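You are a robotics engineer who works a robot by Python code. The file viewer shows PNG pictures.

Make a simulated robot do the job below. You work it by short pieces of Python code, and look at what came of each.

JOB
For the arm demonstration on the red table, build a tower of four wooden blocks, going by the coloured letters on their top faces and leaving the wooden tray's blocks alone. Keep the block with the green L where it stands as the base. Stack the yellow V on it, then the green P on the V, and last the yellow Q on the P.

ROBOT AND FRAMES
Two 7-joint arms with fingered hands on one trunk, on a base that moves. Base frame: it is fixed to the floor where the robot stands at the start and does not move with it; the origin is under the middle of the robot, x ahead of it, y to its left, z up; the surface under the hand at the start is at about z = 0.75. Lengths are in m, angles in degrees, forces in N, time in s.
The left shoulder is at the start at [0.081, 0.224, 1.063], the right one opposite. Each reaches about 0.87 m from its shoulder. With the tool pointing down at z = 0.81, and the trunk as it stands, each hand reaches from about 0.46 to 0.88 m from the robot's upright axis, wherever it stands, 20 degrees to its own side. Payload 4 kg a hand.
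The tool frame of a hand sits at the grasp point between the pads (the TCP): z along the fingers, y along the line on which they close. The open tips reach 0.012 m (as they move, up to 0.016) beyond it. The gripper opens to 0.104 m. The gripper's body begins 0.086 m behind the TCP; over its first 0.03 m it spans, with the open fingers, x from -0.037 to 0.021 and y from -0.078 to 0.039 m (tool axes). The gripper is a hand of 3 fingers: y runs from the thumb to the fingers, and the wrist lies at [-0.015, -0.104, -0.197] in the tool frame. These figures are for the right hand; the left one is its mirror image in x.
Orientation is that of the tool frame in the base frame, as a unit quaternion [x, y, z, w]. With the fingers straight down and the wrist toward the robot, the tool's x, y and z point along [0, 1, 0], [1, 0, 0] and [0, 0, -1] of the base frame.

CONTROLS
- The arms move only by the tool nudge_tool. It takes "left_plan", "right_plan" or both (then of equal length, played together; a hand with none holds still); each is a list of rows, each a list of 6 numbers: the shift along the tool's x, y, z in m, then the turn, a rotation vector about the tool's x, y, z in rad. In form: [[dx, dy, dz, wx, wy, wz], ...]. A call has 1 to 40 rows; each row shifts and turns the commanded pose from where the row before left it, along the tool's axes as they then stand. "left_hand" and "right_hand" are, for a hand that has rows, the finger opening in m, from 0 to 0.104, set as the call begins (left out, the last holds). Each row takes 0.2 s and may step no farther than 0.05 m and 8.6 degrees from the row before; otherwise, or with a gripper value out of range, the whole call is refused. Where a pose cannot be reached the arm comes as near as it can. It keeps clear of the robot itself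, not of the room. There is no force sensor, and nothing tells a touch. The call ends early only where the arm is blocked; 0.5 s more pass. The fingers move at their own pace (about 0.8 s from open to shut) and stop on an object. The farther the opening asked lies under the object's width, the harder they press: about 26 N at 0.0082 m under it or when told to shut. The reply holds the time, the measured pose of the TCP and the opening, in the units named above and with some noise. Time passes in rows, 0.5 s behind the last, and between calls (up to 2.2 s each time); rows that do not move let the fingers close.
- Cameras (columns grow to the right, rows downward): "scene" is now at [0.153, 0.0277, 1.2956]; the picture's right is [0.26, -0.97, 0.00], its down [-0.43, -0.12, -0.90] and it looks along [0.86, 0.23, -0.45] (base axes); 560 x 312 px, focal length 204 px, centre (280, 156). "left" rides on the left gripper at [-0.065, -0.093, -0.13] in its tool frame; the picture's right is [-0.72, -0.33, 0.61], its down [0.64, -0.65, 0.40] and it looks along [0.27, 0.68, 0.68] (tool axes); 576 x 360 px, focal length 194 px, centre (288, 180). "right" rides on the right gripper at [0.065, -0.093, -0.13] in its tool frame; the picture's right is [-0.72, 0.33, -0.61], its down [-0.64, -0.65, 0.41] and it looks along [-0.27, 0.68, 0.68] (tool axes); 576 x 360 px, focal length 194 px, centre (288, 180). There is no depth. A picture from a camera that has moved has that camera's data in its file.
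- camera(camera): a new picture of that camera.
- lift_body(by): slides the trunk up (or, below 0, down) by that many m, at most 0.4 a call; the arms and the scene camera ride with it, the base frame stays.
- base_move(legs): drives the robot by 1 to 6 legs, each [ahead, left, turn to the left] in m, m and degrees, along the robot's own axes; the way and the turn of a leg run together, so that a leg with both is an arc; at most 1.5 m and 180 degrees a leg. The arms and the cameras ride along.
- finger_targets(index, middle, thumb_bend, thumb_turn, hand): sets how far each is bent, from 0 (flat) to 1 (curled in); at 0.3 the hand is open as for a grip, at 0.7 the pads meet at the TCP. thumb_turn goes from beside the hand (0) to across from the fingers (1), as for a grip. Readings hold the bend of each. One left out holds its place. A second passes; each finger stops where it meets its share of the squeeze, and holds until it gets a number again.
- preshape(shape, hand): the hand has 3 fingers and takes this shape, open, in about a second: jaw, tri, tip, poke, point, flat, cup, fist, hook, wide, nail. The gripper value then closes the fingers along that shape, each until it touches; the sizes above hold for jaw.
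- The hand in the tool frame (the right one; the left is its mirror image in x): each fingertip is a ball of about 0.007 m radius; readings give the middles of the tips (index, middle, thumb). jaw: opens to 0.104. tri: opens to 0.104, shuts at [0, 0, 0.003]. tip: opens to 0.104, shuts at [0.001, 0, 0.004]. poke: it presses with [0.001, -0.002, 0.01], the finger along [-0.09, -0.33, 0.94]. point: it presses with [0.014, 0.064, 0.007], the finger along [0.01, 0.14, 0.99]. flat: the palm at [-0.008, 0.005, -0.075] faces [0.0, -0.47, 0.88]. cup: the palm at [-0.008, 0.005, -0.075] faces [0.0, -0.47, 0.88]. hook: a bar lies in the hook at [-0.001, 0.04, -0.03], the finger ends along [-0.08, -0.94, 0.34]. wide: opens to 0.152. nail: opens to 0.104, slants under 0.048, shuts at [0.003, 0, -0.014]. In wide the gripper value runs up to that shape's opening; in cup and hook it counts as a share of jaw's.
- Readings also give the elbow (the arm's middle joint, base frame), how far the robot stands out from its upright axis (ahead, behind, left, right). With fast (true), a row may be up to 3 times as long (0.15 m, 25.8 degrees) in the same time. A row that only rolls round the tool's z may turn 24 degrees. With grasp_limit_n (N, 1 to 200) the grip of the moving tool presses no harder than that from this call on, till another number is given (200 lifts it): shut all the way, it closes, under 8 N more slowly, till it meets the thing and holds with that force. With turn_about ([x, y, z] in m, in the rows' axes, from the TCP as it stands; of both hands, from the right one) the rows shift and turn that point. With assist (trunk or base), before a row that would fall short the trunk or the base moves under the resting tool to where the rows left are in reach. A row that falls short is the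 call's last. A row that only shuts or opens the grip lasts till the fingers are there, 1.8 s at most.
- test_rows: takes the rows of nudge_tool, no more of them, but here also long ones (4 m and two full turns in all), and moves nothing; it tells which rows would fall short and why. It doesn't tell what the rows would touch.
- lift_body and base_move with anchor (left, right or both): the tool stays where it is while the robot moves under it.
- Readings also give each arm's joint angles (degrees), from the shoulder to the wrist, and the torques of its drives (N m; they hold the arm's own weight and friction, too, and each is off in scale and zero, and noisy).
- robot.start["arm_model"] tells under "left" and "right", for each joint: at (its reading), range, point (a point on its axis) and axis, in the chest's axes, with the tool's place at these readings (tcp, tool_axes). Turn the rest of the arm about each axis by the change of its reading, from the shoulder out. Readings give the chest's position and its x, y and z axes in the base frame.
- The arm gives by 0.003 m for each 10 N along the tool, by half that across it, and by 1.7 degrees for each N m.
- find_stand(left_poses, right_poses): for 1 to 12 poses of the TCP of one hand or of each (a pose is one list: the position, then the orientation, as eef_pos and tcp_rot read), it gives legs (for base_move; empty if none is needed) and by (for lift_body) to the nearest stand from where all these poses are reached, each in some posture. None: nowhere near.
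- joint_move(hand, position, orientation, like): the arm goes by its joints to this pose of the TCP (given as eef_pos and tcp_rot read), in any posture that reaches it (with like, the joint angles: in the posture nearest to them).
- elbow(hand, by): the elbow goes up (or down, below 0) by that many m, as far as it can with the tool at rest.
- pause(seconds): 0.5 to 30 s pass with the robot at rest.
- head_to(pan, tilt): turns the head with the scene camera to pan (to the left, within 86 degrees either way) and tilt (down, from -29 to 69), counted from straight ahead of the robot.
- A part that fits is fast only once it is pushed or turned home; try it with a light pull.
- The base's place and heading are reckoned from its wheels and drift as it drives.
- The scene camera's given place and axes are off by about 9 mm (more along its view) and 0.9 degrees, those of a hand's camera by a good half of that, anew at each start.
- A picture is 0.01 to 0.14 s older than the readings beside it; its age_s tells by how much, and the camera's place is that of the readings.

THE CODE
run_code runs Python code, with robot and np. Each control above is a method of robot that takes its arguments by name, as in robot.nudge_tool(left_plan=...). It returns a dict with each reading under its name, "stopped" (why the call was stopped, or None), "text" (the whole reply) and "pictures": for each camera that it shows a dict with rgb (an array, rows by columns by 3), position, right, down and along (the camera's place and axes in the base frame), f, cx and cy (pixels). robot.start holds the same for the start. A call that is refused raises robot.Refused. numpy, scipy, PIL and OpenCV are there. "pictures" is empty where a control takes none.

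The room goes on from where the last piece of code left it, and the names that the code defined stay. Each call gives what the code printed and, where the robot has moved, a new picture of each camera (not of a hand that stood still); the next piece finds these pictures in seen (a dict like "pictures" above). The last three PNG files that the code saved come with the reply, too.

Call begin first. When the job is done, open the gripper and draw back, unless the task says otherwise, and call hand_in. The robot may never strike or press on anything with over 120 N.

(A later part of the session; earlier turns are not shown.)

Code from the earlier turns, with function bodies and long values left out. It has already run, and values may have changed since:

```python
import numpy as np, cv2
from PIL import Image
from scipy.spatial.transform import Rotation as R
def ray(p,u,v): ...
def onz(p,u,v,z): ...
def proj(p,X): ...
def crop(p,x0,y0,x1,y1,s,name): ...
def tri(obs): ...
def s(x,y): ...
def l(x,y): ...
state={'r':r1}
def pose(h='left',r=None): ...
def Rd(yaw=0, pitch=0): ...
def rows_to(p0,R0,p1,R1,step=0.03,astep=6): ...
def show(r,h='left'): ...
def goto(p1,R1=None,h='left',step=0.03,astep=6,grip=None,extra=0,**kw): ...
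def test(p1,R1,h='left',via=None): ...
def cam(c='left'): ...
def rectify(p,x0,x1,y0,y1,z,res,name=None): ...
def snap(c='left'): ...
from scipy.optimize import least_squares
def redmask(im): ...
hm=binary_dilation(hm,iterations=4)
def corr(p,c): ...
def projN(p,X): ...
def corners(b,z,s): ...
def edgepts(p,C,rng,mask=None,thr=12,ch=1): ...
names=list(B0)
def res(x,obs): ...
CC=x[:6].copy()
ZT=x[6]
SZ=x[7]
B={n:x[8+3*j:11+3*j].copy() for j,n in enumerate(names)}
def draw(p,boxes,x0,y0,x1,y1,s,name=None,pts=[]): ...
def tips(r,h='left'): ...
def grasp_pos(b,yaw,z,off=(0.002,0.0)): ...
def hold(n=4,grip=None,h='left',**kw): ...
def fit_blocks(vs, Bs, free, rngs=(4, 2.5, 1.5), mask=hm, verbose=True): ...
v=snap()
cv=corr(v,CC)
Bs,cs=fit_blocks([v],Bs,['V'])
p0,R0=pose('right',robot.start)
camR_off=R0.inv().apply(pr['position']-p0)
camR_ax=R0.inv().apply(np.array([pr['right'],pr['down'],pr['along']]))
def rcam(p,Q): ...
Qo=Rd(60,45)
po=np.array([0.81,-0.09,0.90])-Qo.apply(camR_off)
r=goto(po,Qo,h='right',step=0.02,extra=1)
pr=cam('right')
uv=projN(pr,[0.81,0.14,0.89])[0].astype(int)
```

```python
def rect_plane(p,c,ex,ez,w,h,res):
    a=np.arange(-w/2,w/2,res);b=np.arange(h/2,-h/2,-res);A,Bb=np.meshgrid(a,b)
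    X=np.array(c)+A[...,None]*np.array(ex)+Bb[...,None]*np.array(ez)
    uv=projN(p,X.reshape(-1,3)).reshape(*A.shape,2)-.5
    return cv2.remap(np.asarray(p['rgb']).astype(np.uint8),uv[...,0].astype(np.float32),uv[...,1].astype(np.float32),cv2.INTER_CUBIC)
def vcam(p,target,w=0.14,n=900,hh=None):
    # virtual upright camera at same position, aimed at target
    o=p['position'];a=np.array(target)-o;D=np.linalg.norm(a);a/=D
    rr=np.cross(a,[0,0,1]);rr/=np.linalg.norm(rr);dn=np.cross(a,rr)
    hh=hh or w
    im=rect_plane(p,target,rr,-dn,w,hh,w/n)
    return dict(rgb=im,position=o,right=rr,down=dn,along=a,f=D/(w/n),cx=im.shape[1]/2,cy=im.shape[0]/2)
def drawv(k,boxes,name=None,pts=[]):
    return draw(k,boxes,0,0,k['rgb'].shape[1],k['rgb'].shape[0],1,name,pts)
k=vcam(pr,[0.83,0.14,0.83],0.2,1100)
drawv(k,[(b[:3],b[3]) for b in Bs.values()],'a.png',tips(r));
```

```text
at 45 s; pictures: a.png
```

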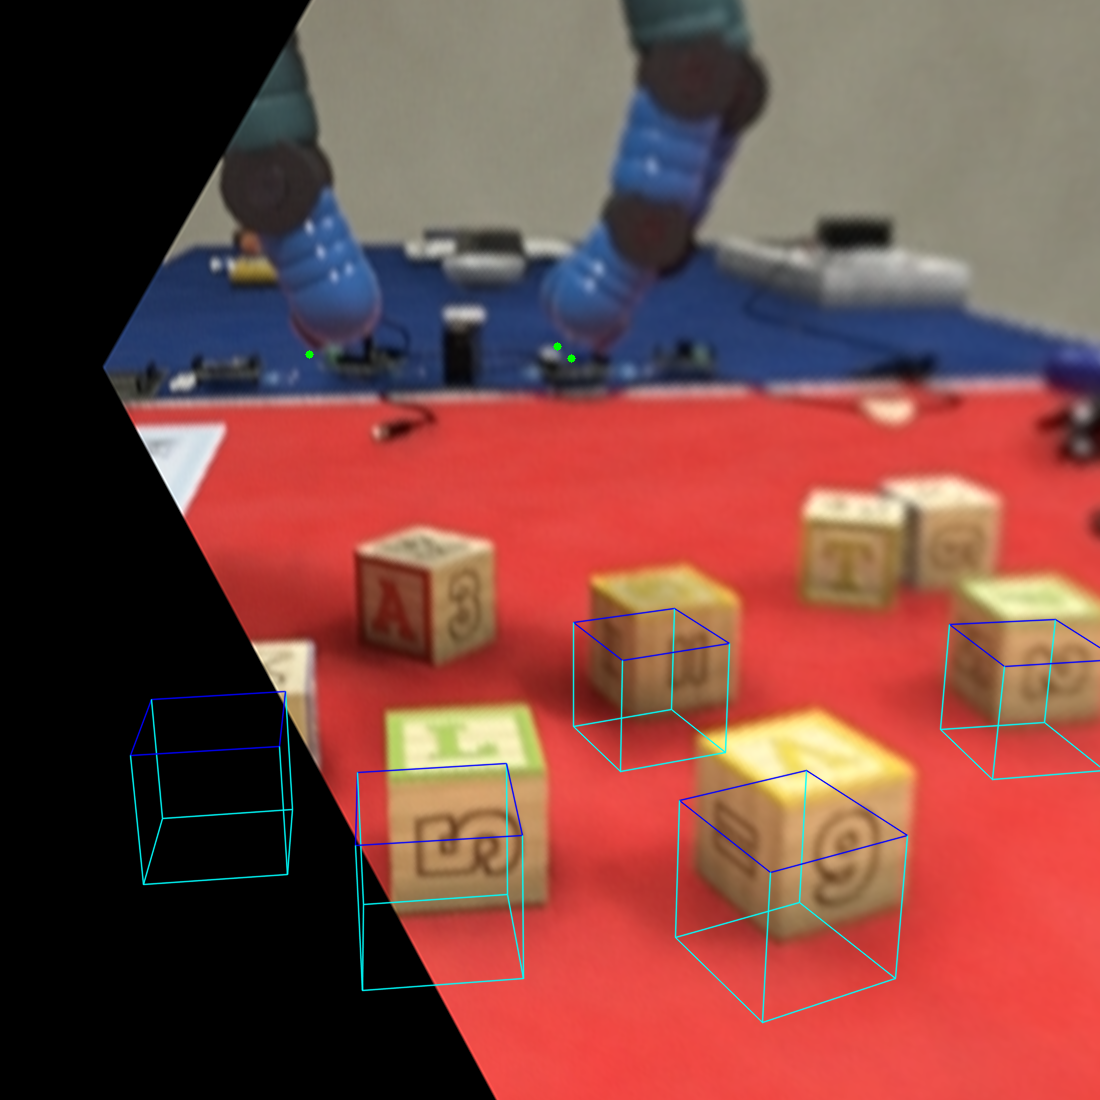

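```python
def v2raw(k,p,uv):
    o,d=ray(k,*uv);return projN(p,o+d*0.2)[0]
def cn(n,i,dz=0):return corners(Bs[n][:3],Bs[n][3]-dz,SZ)[i]
pk=[(cn('L',0),(528,705)),(cn('L',1),(386,711)),(cn('L',3),(545,765)),(cn('L',2,SZ),(392,913)),(cn('L',3,SZ),(548,905)),
(cn('V',0),(818,709)),(cn('V',1),(697,740)),(cn('V',2),(785,805)),(cn('V',3),(915,770)),(cn('V',2,SZ),(780,940)),
(cn('Q',0),(688,565)),(cn('Q',1),(589,577)),(cn('Q',3),(740,597)),(cn('P',1),(957,577)),(cn('P',0),(1062,573)),(tips(r)[2],(336,305)),(tips(r)[0],(585,305))]
Xs=np.array([a for a,b in pk]);us=np.array([v2raw(k,pr,b) for a,b in pk])
sol=least_squares(lambda c:np.r_[(projN(corr(pr,c),Xs)-us).ravel()/0.7,c[:3]/.008,c[3:]/.015],np.zeros(6))
CR=sol.x;print(CR.round(4),sol.fun.round(1))
Rfix=corr(pr,CR)
def side(target,w=0.12,n=800,hh=None):
    p=cam('right');return vcam(corr(p,CR),target,w,n,hh)
gp,gQ=grasp_pos(Bs['V'],Bs['V'][2],0.768)
goto(gp+[0,0,0.06],gQ,grip=0.05,step=0.02)
r=goto(gp+[0,0,0.035],gQ,step=0.012,extra=1)
print(np.round(tips(r),4))
k=side([0.85,0.13,0.80],0.16,1000)
drawv(k,[(b[:3],b[3]) for b in Bs.values()],'a.png',tips(r));
```

```text
[ 0.0014  0.0088 -0.0105 -0.005  -0.0121  0.0038] [ 0.3 -0.2 -0.8  0.2 -0.3  0.4 -0.7  1.5 -0.6 -0.   0.2 -0.4  0.3 -1.4
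  0.8 -1.8  0.8 -1.3 -1.6  0.4  0.3 -0.1  0.4  0.4  0.8  0.  -0.1 -0.
 -0.  -0.6  0.4  0.7  0.6  1.2  0.2  1.1 -1.3 -0.3 -0.8  0.3]
left t 45.8 pos [0.8754 0.1238 0.8285] ypr [22.   0.2  0.4] gap 0.0493 stopped None
left t 46.8 pos [0.8729 0.1259 0.8036] ypr [22.4 -0.  -0.2] gap 0.0493 stopped None
[[0.9051 0.1326 0.799 ]
 [0.8984 0.1482 0.7991]
 [0.8425 0.1129 0.8009]]
at 47 s; pictures: scene, left, a.png
```

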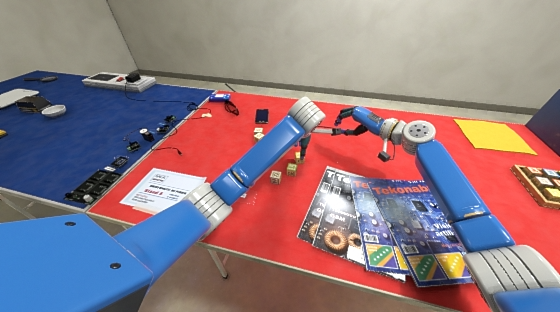

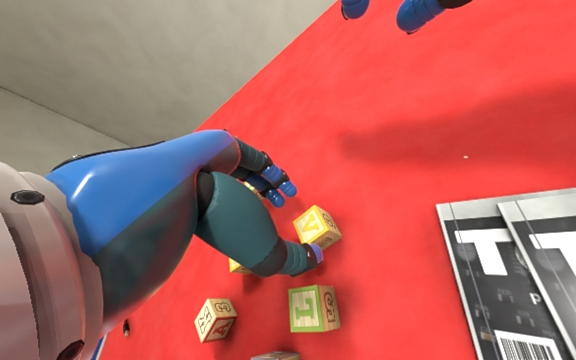

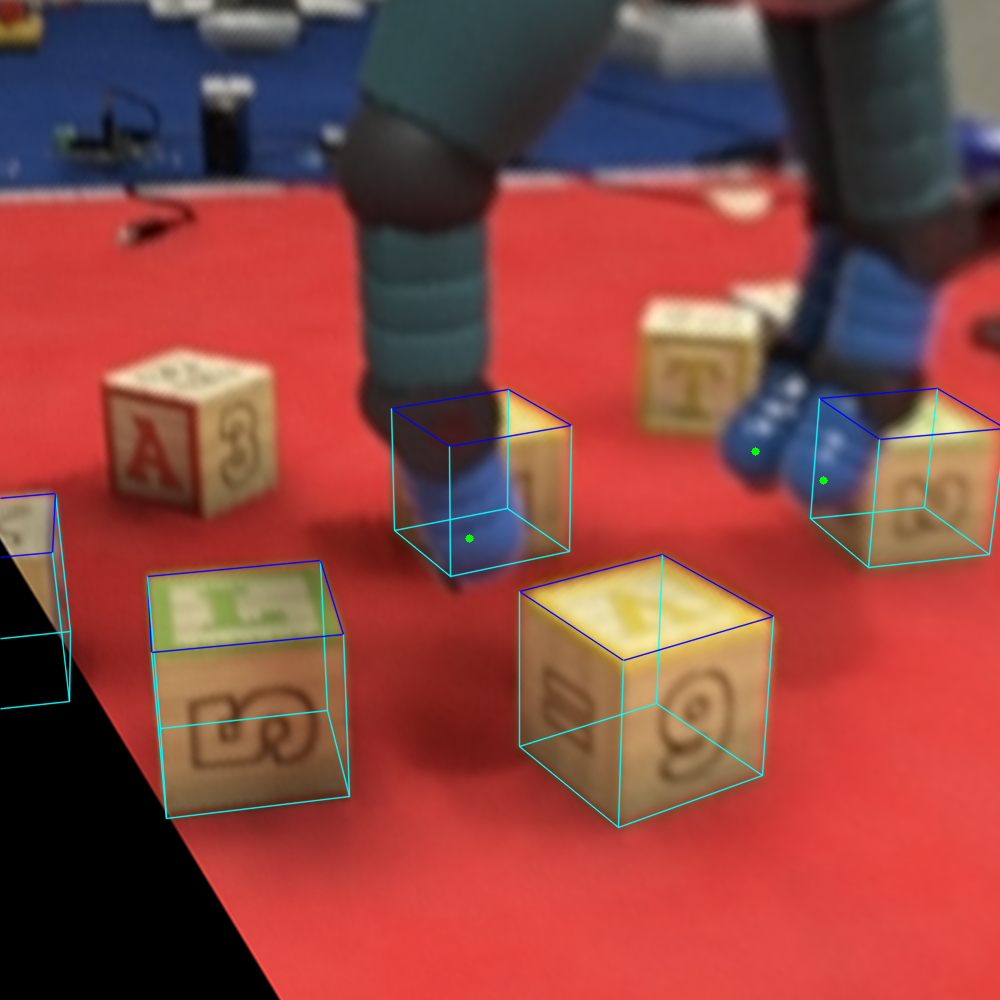

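```python
r=goto(gp,gQ,step=0.007,extra=2)
def sv(target,boxes,w=0.09,n=600):
    k=side(target,w,n);return drawv(k,boxes,None,tips(state['r']))
T=[0.873,0.127,0.78];bx=[(Bs['V'][:3],ZT)]
i1=sv(T,bx)
r=hold(7,grip=0.0,grasp_limit_n=4)
i2=sv(T,bx)
Image.fromarray(np.hstack([i1,i2])).save('a.png')
```

```text
left t 48.5 pos [0.873  0.1229 0.7668] ypr [21.9  0.  -0.3] gap 0.0493 stopped None
left t 50.9 pos [0.873  0.1228 0.7671] ypr [21.9 -0.  -0.2] gap 0.026 stopped None
[[-0.0065, 0.0188, 0.004], [0.0102, 0.0187, 0.0039], [0.0001, -0.022, 0.0033]] [0.61, 0.61, 0.59, 1.0]
at 51 s; pictures: scene, left, a.png
```

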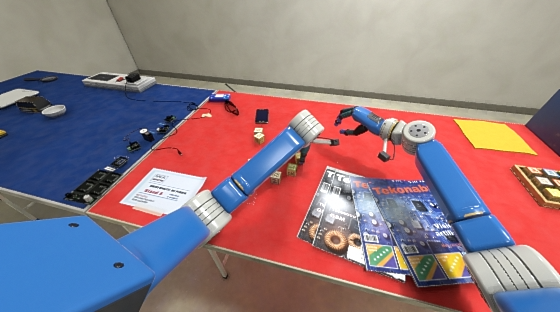

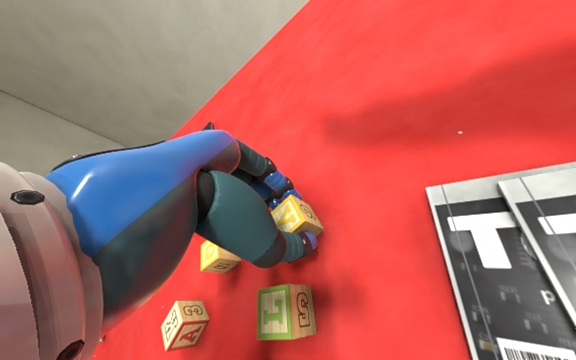

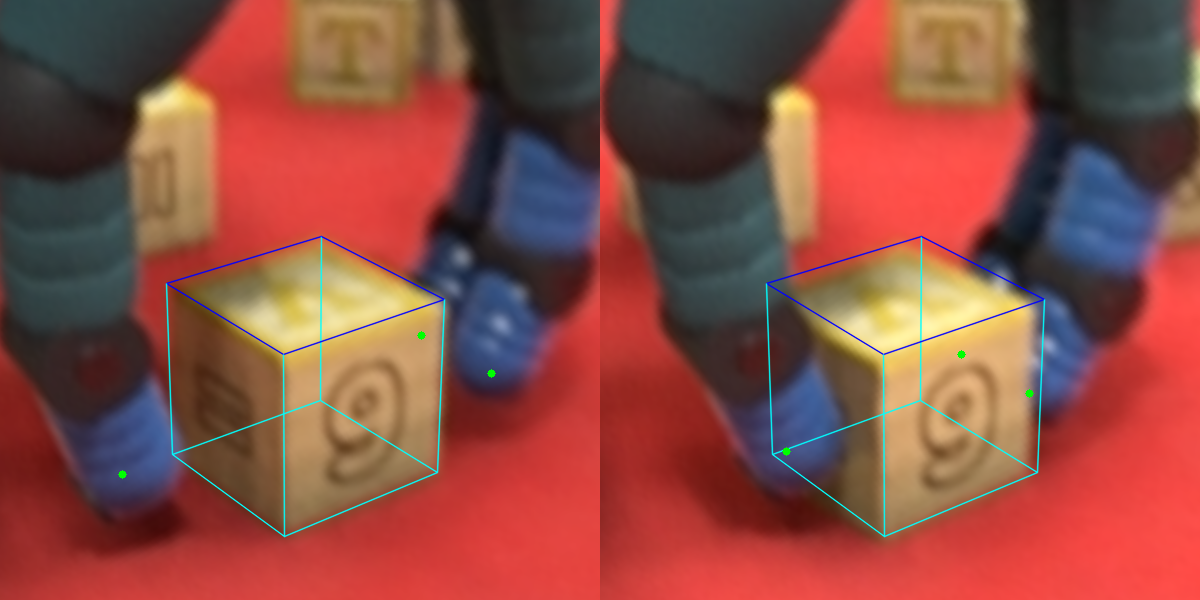

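```python
def rel(d,n=1,extra=0,h='left',**kw):
    p0,R0=pose(h);dd=R0.inv().apply(np.array(d,float)/n)
    r=robot.nudge_tool(**{h+'_plan':[[float(x) for x in dd]+[0,0,0]]*n+[[0]*6]*extra},**kw);state['r']=r;show(r,h);print(r[h+'_fingertips'],r[h+'_bend']);return r
ims=[];lv=[]
def lcrop():
    v=snap();return np.array(Image.fromarray(v['rgb']).crop((255,175,345,265)).resize((450,450),Image.BICUBIC))
rel([0,0,0.006],2,1);ims.append(sv(T,bx,0.08,450));lv.append(lcrop())
hold(8);ims.append(sv(T,bx,0.08,450));lv.append(lcrop())
hold(12);ims.append(sv(T,bx,0.08,450));lv.append(lcrop())
Image.fromarray(np.vstack([np.hstack([i[:450,:450] for i in ims]),np.hstack(lv)])).save('a.png')
```

```text
left t 51.9 pos [0.8743 0.1243 0.7735] ypr [21.9 -0.  -0.2] gap 0.026 stopped None
[[-0.0065, 0.0188, 0.004], [0.0102, 0.0187, 0.0039], [0.0001, -0.022, 0.0033]] [0.61, 0.61, 0.59, 1.0]
left t 53.6 pos [0.8742 0.1242 0.7734] ypr [21.9 -0.  -0.2] gap 0.026 stopped None
[[-0.0065, 0.0188, 0.004], [0.0102, 0.0187, 0.0039], [0.0001, -0.022, 0.0033]] [0.61, 0.61, 0.59, 1.0]
left t 56.1 pos [0.8742 0.1242 0.7734] ypr [21.9 -0.  -0.2] gap 0.026 stopped None
[[-0.0065, 0.0188, 0.004], [0.0102, 0.0187, 0.0039], [0.0001, -0.022, 0.0033]] [0.61, 0.61, 0.59, 1.0]
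at 56 s; pictures: scene, left, a.png
```

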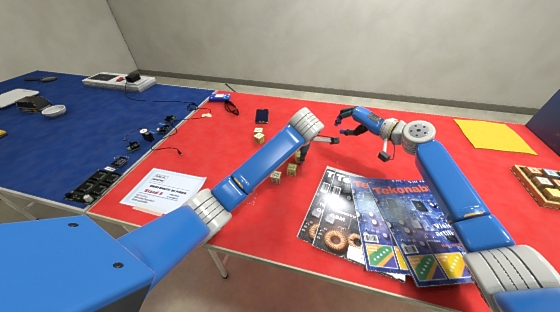

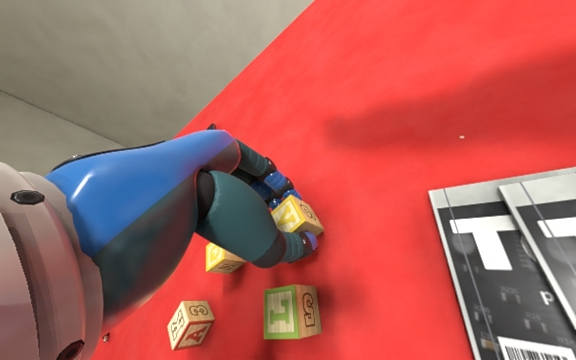

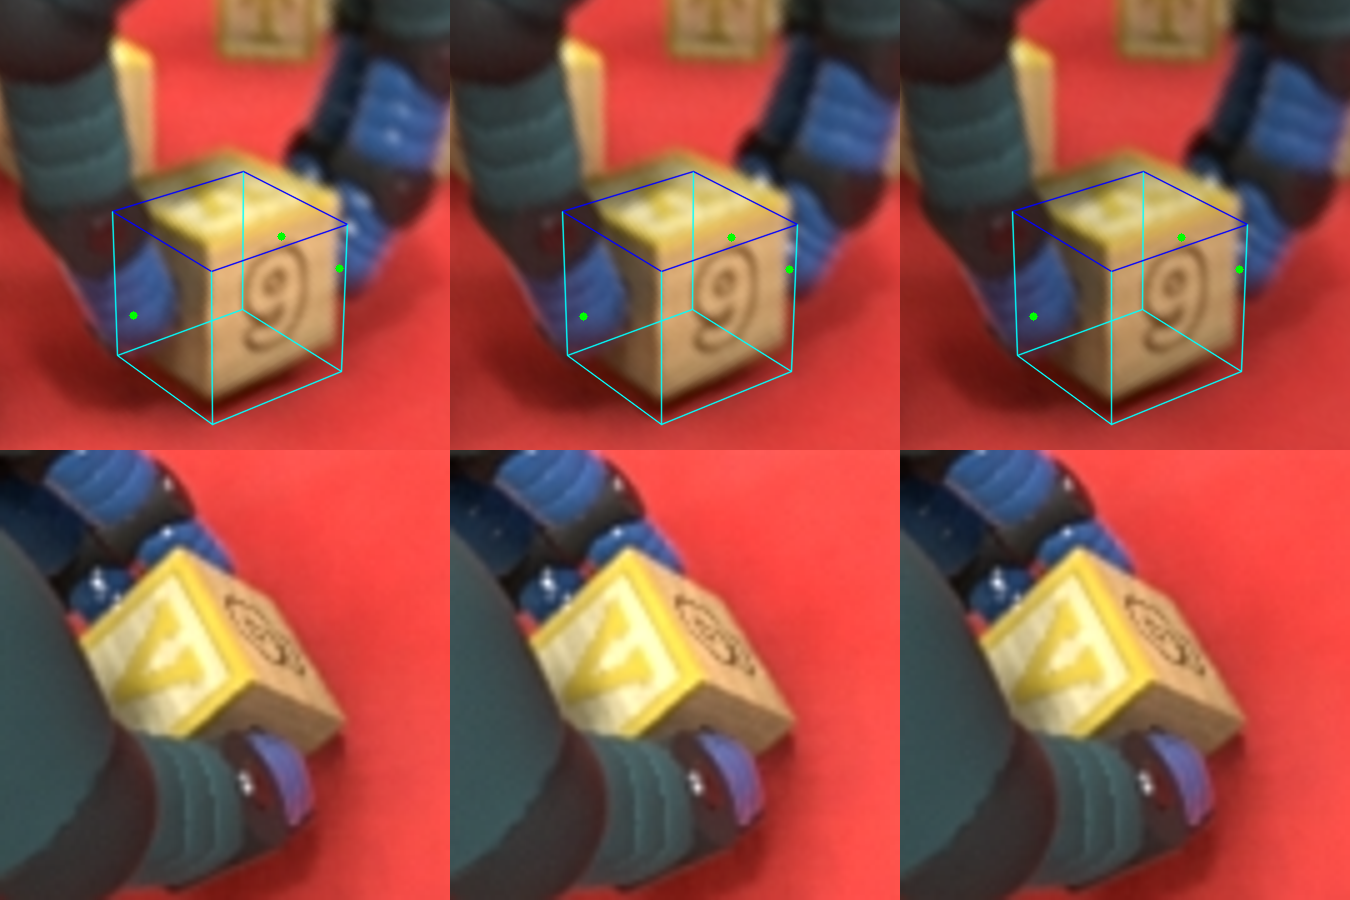

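```python
lv=[]
for i in range(3):
    r=rel([0,0,0.0115],3);lv.append(lcrop())
    if r['left_finger_gap']<0.0245:break
Image.fromarray(np.hstack(lv)).save('a.png')
v=snap()
crop(v,255,175,345,265,11,'b.png')
```

```text
left t 57.1 pos [0.874  0.1249 0.7841] ypr [21.9  0.  -0.3] gap 0.026 stopped None
[[-0.0065, 0.0188, 0.004], [0.0102, 0.0187, 0.0039], [0.0001, -0.022, 0.0033]] [0.61, 0.61, 0.59, 1.0]
left t 58.0 pos [0.874  0.1243 0.7962] ypr [21.9 -0.  -0.2] gap 0.026 stopped None
[[-0.0065, 0.0188, 0.004], [0.0102, 0.0187, 0.0039], [0.0001, -0.022, 0.0033]] [0.61, 0.61, 0.59, 1.0]
left t 58.9 pos [0.873  0.1257 0.8076] ypr [21.9 -0.  -0.2] gap 0.026 stopped None
[[-0.0065, 0.0188, 0.004], [0.0102, 0.0187, 0.0039], [0.0001, -0.022, 0.0033]] [0.61, 0.61, 0.59, 1.0]
at 59 s; pictures: scene, left, a.png, b.png
```

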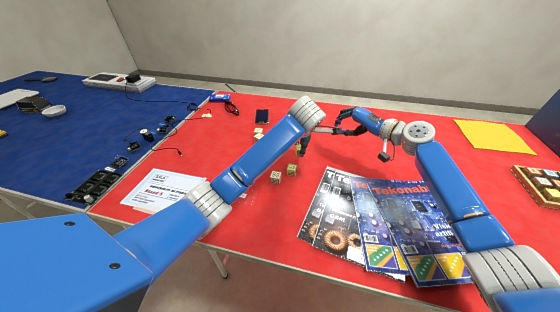

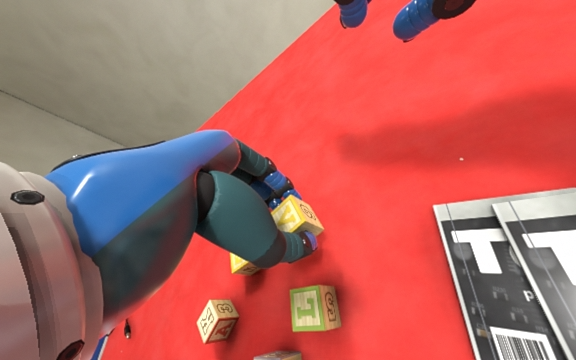

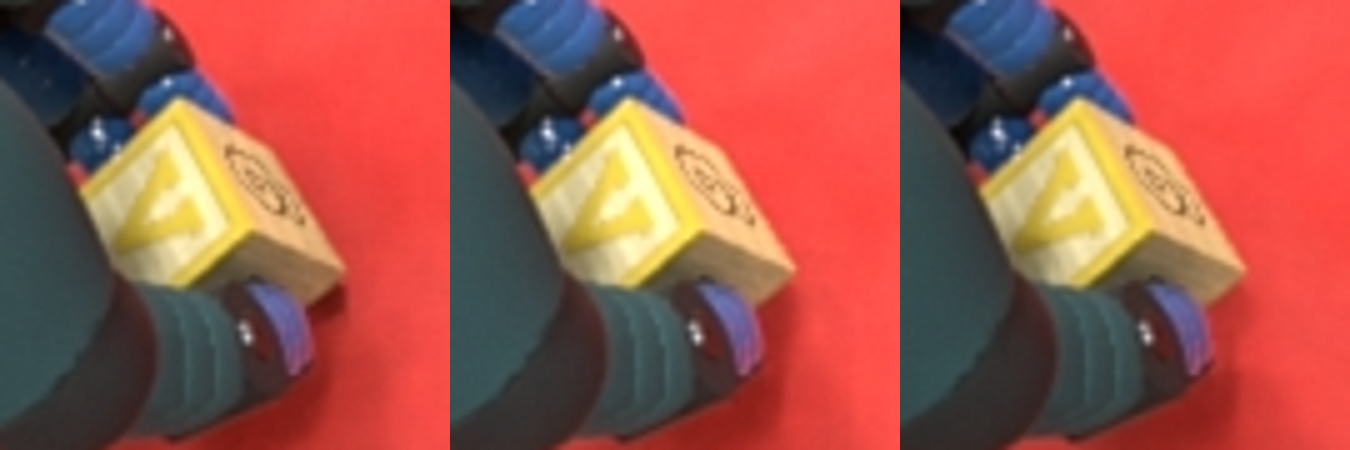

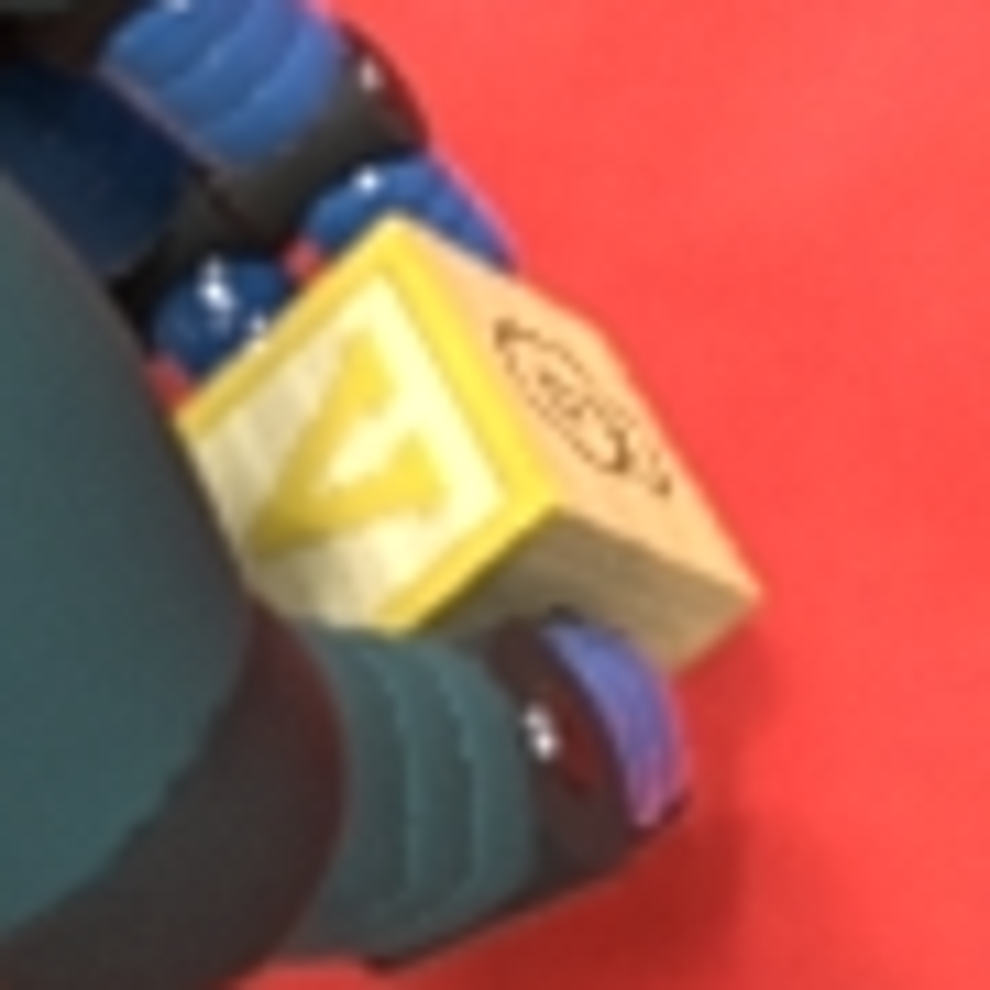

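```python
pl=robot.start['pictures']['left'];p0,R0=pose('left',robot.start)
ax=R0.inv().apply(np.array([pl['right'],pl['down'],pl['along']]))
camT=corr(dict(position=R0.inv().apply(pl['position']-p0),right=ax[0],down=ax[1],along=ax[2],f=pl['f'],cx=pl['cx'],cy=pl['cy']),CC)
def fit_inhand(cs_,es_,z0,s=11,o=(255,175),tilt=0.03):
    # cs_: [(signs,uv)], es_: [(signsA,signsB,uv)]; signs in tool axes (z=-1 top)
    def pt(x,sg):return x[:3]+R.from_rotvec(x[3:]).apply(np.array(sg)*SZ/2)
    def f(x):
        out=[]
        for sg,uv in cs_:out+=list((projN(camT,pt(x,sg))[0]-(np.array(uv)/s+o))/0.4)
        for a,b,uv in es_:
            A=projN(camT,pt(x,a))[0];Bq=projN(camT,pt(x,b))[0];t=(Bq-A)/np.linalg.norm(Bq-A);q=np.array(uv)/s+o-A
            out.append((q[0]*t[1]-q[1]*t[0])/0.4)
        out+=[(x[2]-z0)/0.001,x[3]/tilt,x[4]/tilt]
        return np.array(out)
    sol=least_squares(f,np.array([0.002,0,z0,0,0,0]))
    print('in hand',sol.x[:3].round(4),np.degrees(sol.x[3:]).round(1),'res',sol.fun.round(1));return sol.x
ih=fit_inhand([((-1,1,-1),(392,212)),((-1,-1,-1),(558,505)),((-1,-1,1),(763,595)),((-1,1,1),(598,333))],
 [((-1,1,-1),(1,1,-1),(178,415)),((-1,-1,-1),(1,-1,-1),(410,633)),((-1,-1,1),(1,-1,1),(680,670))],0.7671-(ZT-SZ/2))
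def place_pose(b,zc,ih,yaw=None):
    yaw=b[2] if yaw is None else yaw
    Q=Rd(yaw+np.degrees(ih[5]));return np.array([b[0],b[1],zc])-Q.apply(ih[:3]),Q
pp,pQ=place_pose(Bs['L'],ZT+SZ/2,ih);print(pp)
r=goto(pp+[0,0,0.011],pQ,step=0.007,astep=2.5,extra=1)
def held(r,ih):
    p,Q=pose('left',r);c=p+Q.apply(ih[:3]);e=(Q*R.from_rotvec(ih[3:])).apply([0,1,0]);return np.array([c[0],c[1],np.degrees(np.arctan2(e[1],e[0])),c[2]+SZ/2])
def check(boxes,target):
    v=snap();hb=held(state['r'],ih);print('held',hb.round(4))
    bx=boxes+[(hb[:3],hb[3])]
    i1=draw(corr(v,CC),bx,255,175,375,295,6)
    k=side(target,0.11,720);i2=drawv(k,bx)
    Image.fromarray(np.hstack([i1[:720],i2[:720]])).save('a.png')
    Image.fromarray(np.hstack([draw(corr(v,CC),[],255,175,375,295,6)[:720],k['rgb'][:720]])).save('b.png')
    return v,k
v,k=check([(Bs['L'][:3],ZT)],[0.808,0.137,0.79])
```

```text
in hand [ 0.003  -0.0026  0.002 ] [-0.9 -0.2 -3.4] res [-0.5 -0.2 -0.1 -0.4  1.   1.2 -0.7 -0.8  0.7  0.1 -0.7  1.6 -0.6 -0.1]
[0.81065952 0.13463047 0.79839189]
left t 61.4 pos [0.8118 0.1326 0.8093] ypr [-0.2 -0.1  0.1] gap 0.026 stopped None
held [0.8092 0.1356 3.2759 0.8221]
at 61 s; pictures: scene, left, a.png, b.png
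```

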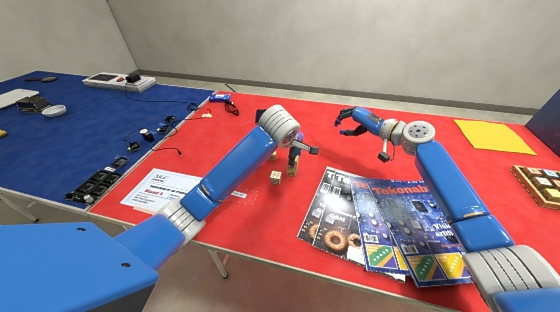

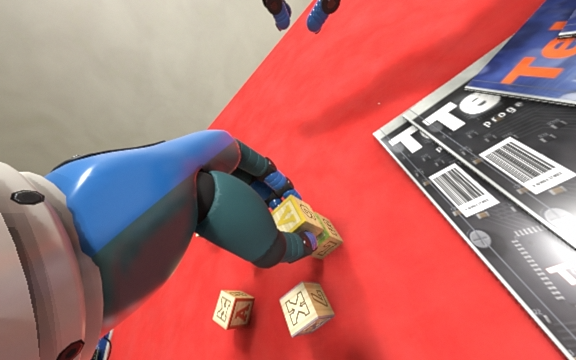

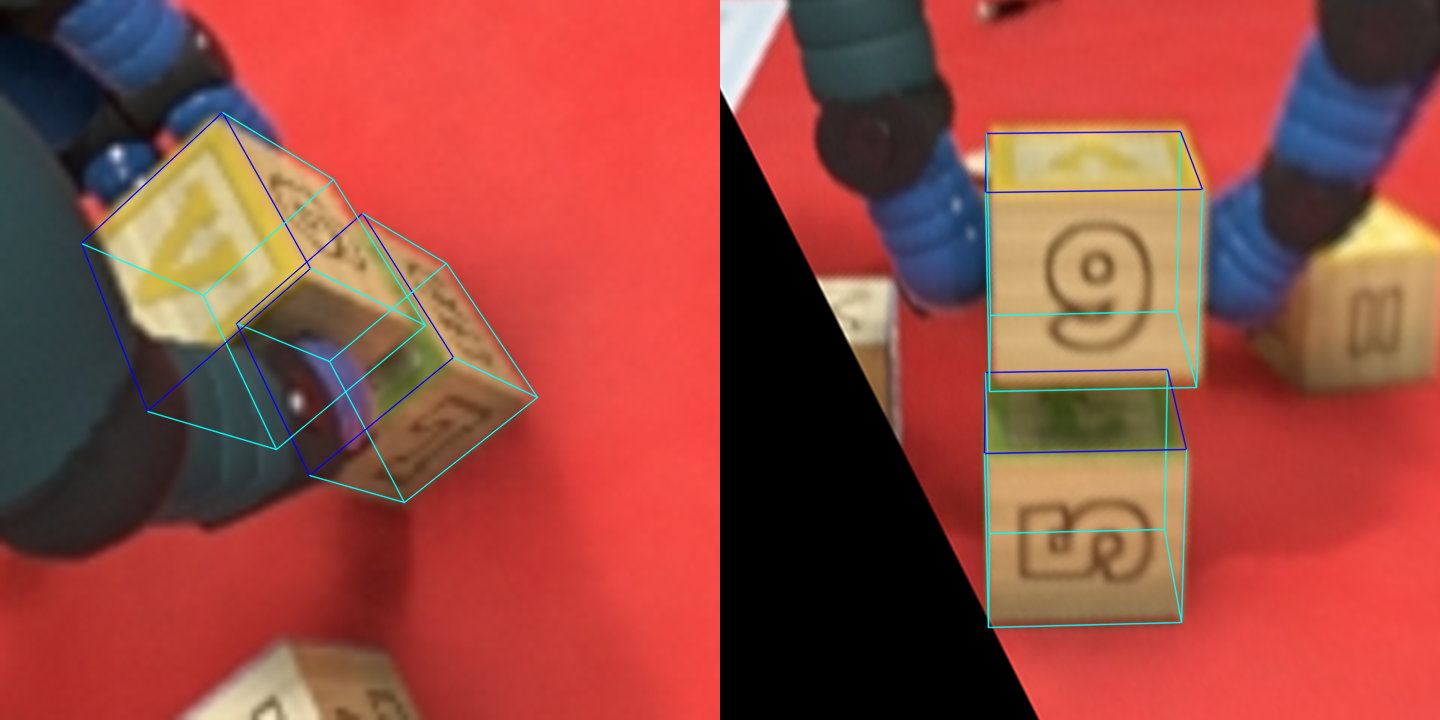

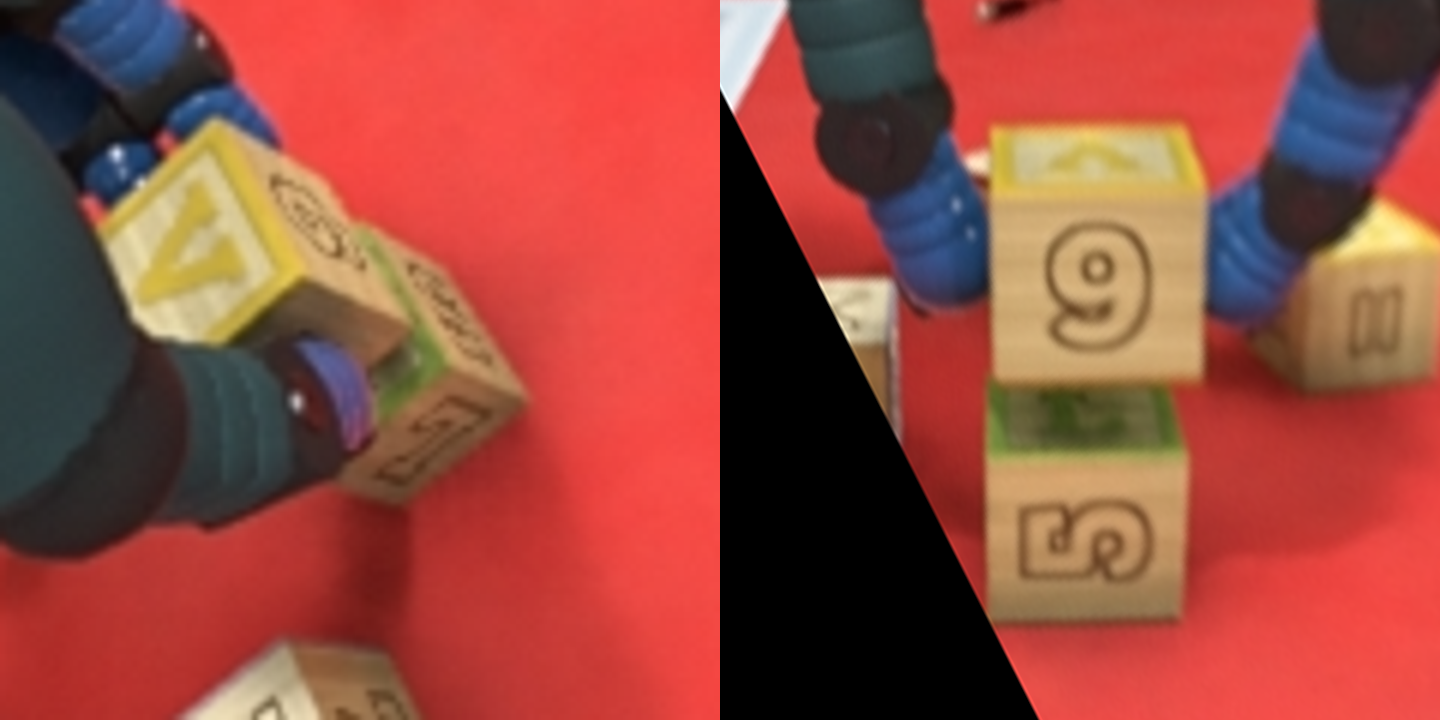

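```python
rel([-0.0013,0.002,0],1)
r=rel([0,0,-0.0075],3,1)
v,k=check([(Bs['L'][:3],ZT)],[0.808,0.137,0.79])
```

```text
left t 62.0 pos [0.8098 0.1348 0.8094] ypr [-0.2 -0.1  0.1] gap 0.026 stopped None
[[-0.0065, 0.0188, 0.004], [0.0102, 0.0187, 0.0039], [0.0001, -0.022, 0.0033]] [0.61, 0.61, 0.59, 1.0]
left t 63.1 pos [0.8102 0.1362 0.8025] ypr [-0.2 -0.1  0.1] gap 0.026 stopped None
[[-0.0065, 0.0188, 0.004], [0.0102, 0.0187, 0.0039], [0.0001, -0.022, 0.0033]] [0.61, 0.61, 0.59, 1.0]
held [0.8076 0.1392 3.2759 0.8153]
at 63 s; pictures: scene, left, a.png, b.png
```

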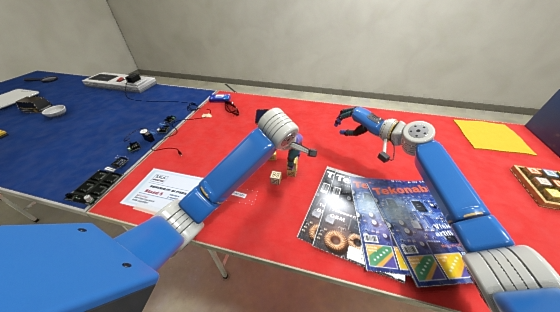

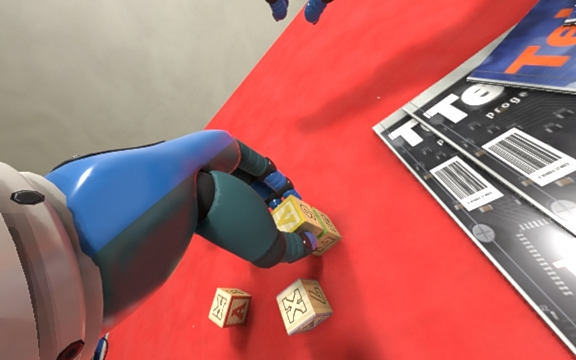

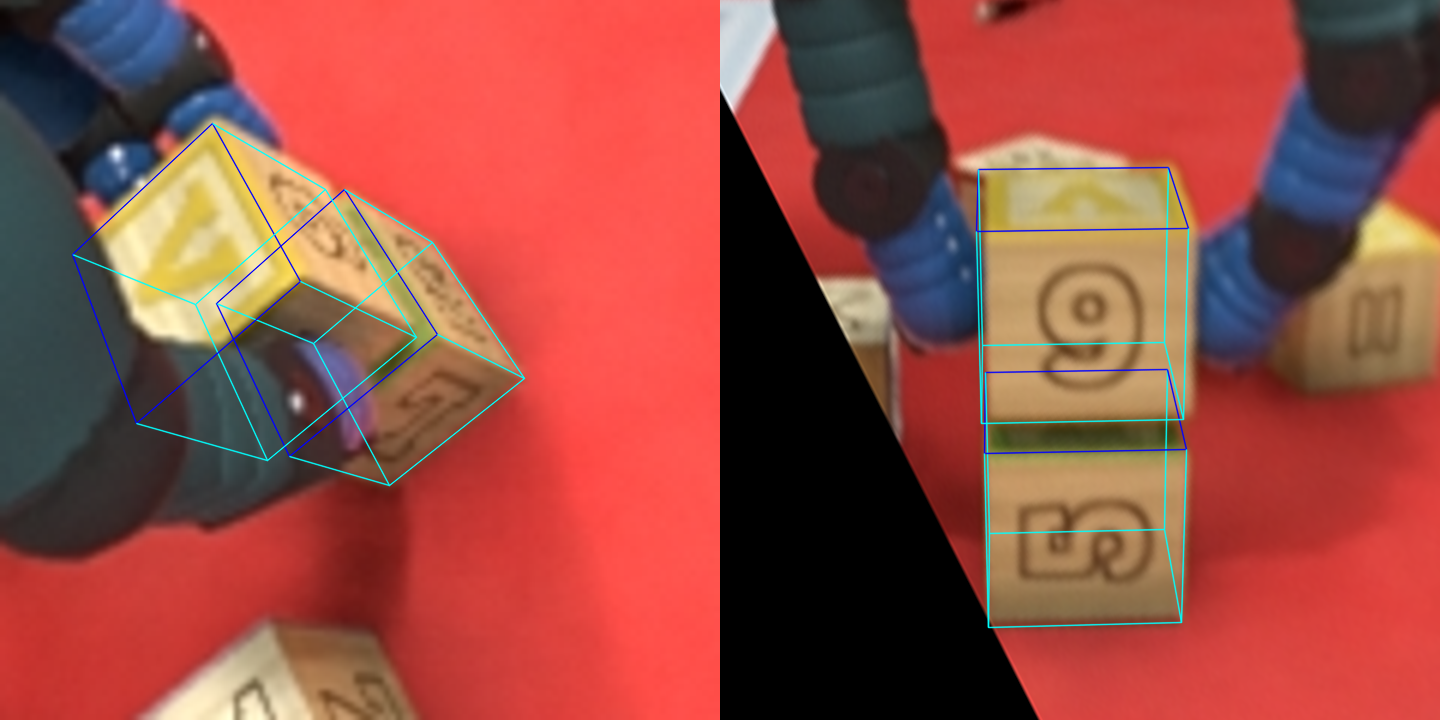

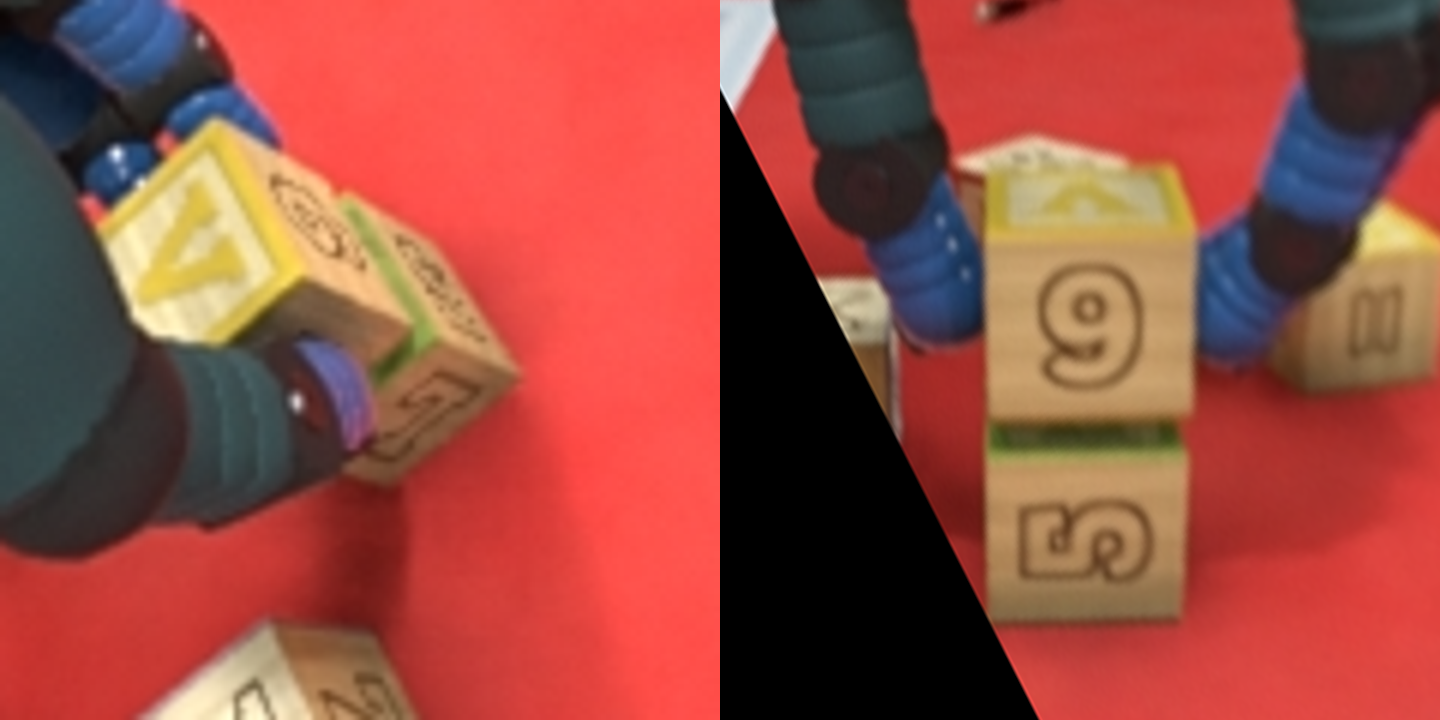

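```python
r=rel([-0.0003,-0.0004,-0.0045],3,1)
v,k=check([(Bs['L'][:3],ZT)],[0.808,0.137,0.79])
```

```text
left t 64.0 pos [0.8091 0.1359 0.7971] ypr [-0.2 -0.   0.2] gap 0.026 stopped None
[[-0.0065, 0.0188, 0.004], [0.0102, 0.0187, 0.0039], [0.0001, -0.022, 0.0033]] [0.61, 0.61, 0.59, 1.0]
held [0.8065 0.1389 3.2745 0.8099]
at 64 s; pictures: scene, left, a.png, b.png
```

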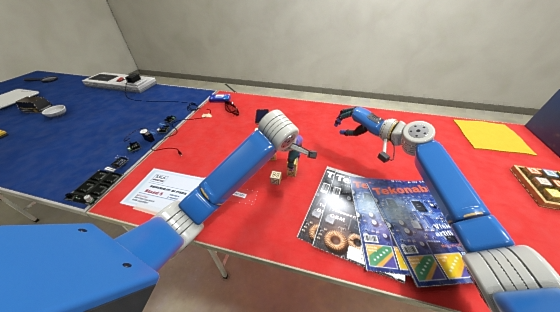

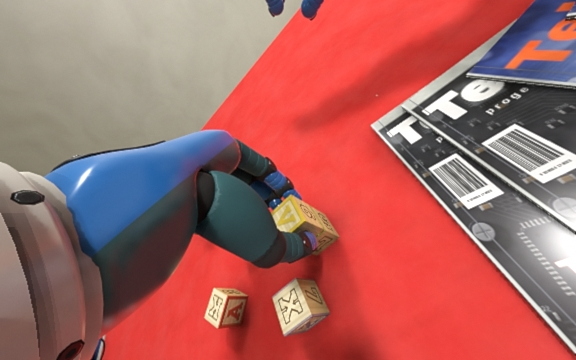

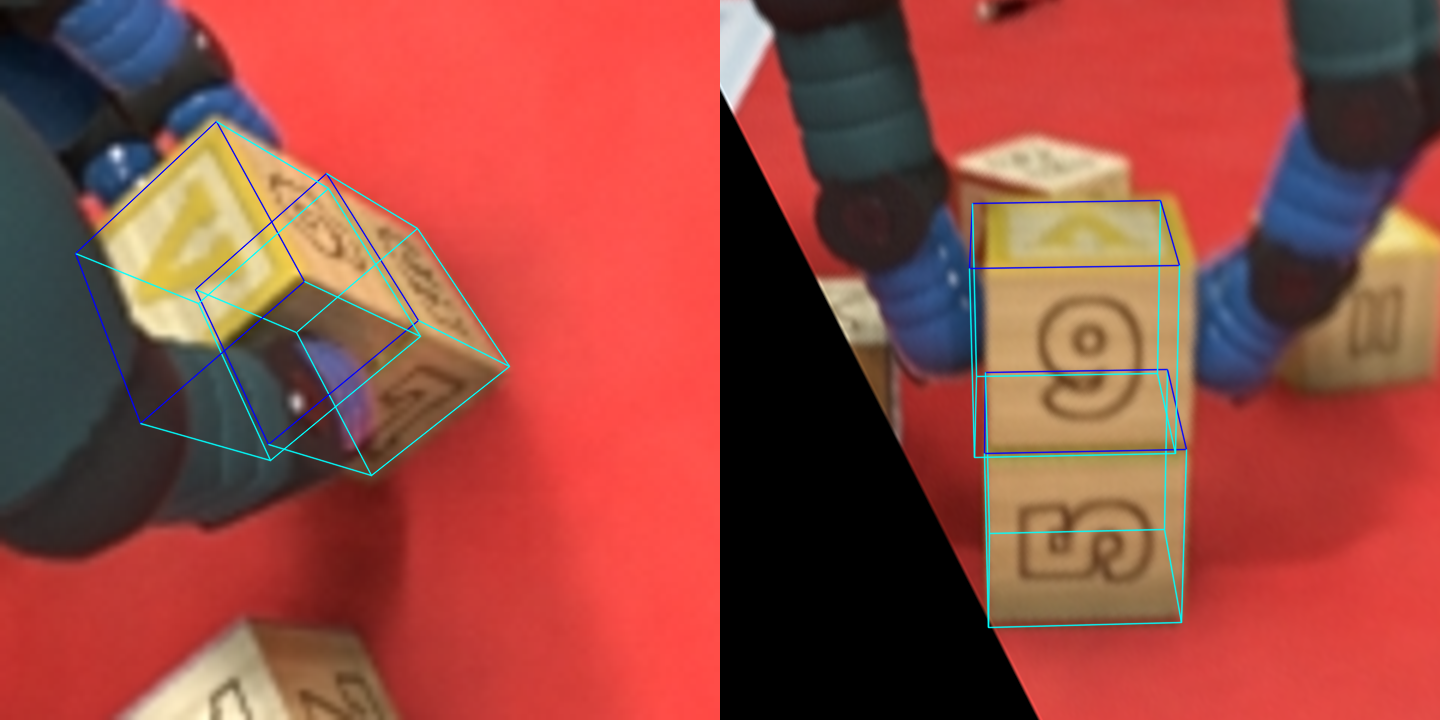

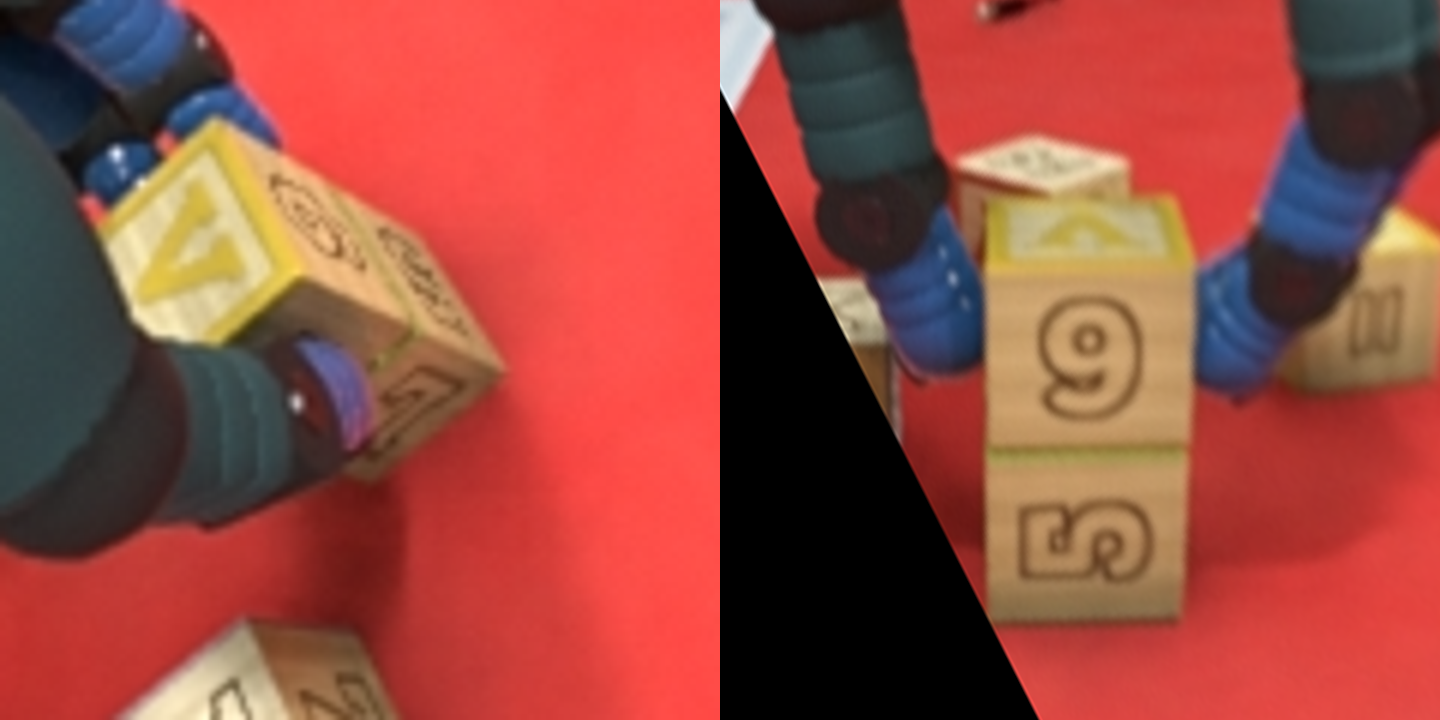

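```python
hold(3,grip=0.036);i1=side([0.808,0.137,0.79],0.11,600)['rgb']
hold(3,grip=0.052);i2=side([0.808,0.137,0.79],0.11,600)['rgb']
Image.fromarray(np.hstack([i1,i2])).save('a.png')
```

```text
left t 65.4 pos [0.8091 0.1359 0.797 ] ypr [-0.2 -0.1  0.1] gap 0.0346 stopped None
[[-0.0059, 0.0242, 0.0043], [0.0108, 0.025, 0.004], [0.0, -0.026, 0.0033]] [0.56, 0.56, 0.57, 1.0]
left t 66.6 pos [0.8091 0.1359 0.797 ] ypr [-0.2 -0.1  0.1] gap 0.049 stopped None
[[-0.006, 0.032, 0.004], [0.011, 0.0324, 0.004], [0.0, -0.0343, 0.0021]] [0.5, 0.5, 0.51, 1.0]
at 67 s; pictures: scene, left, a.png
```

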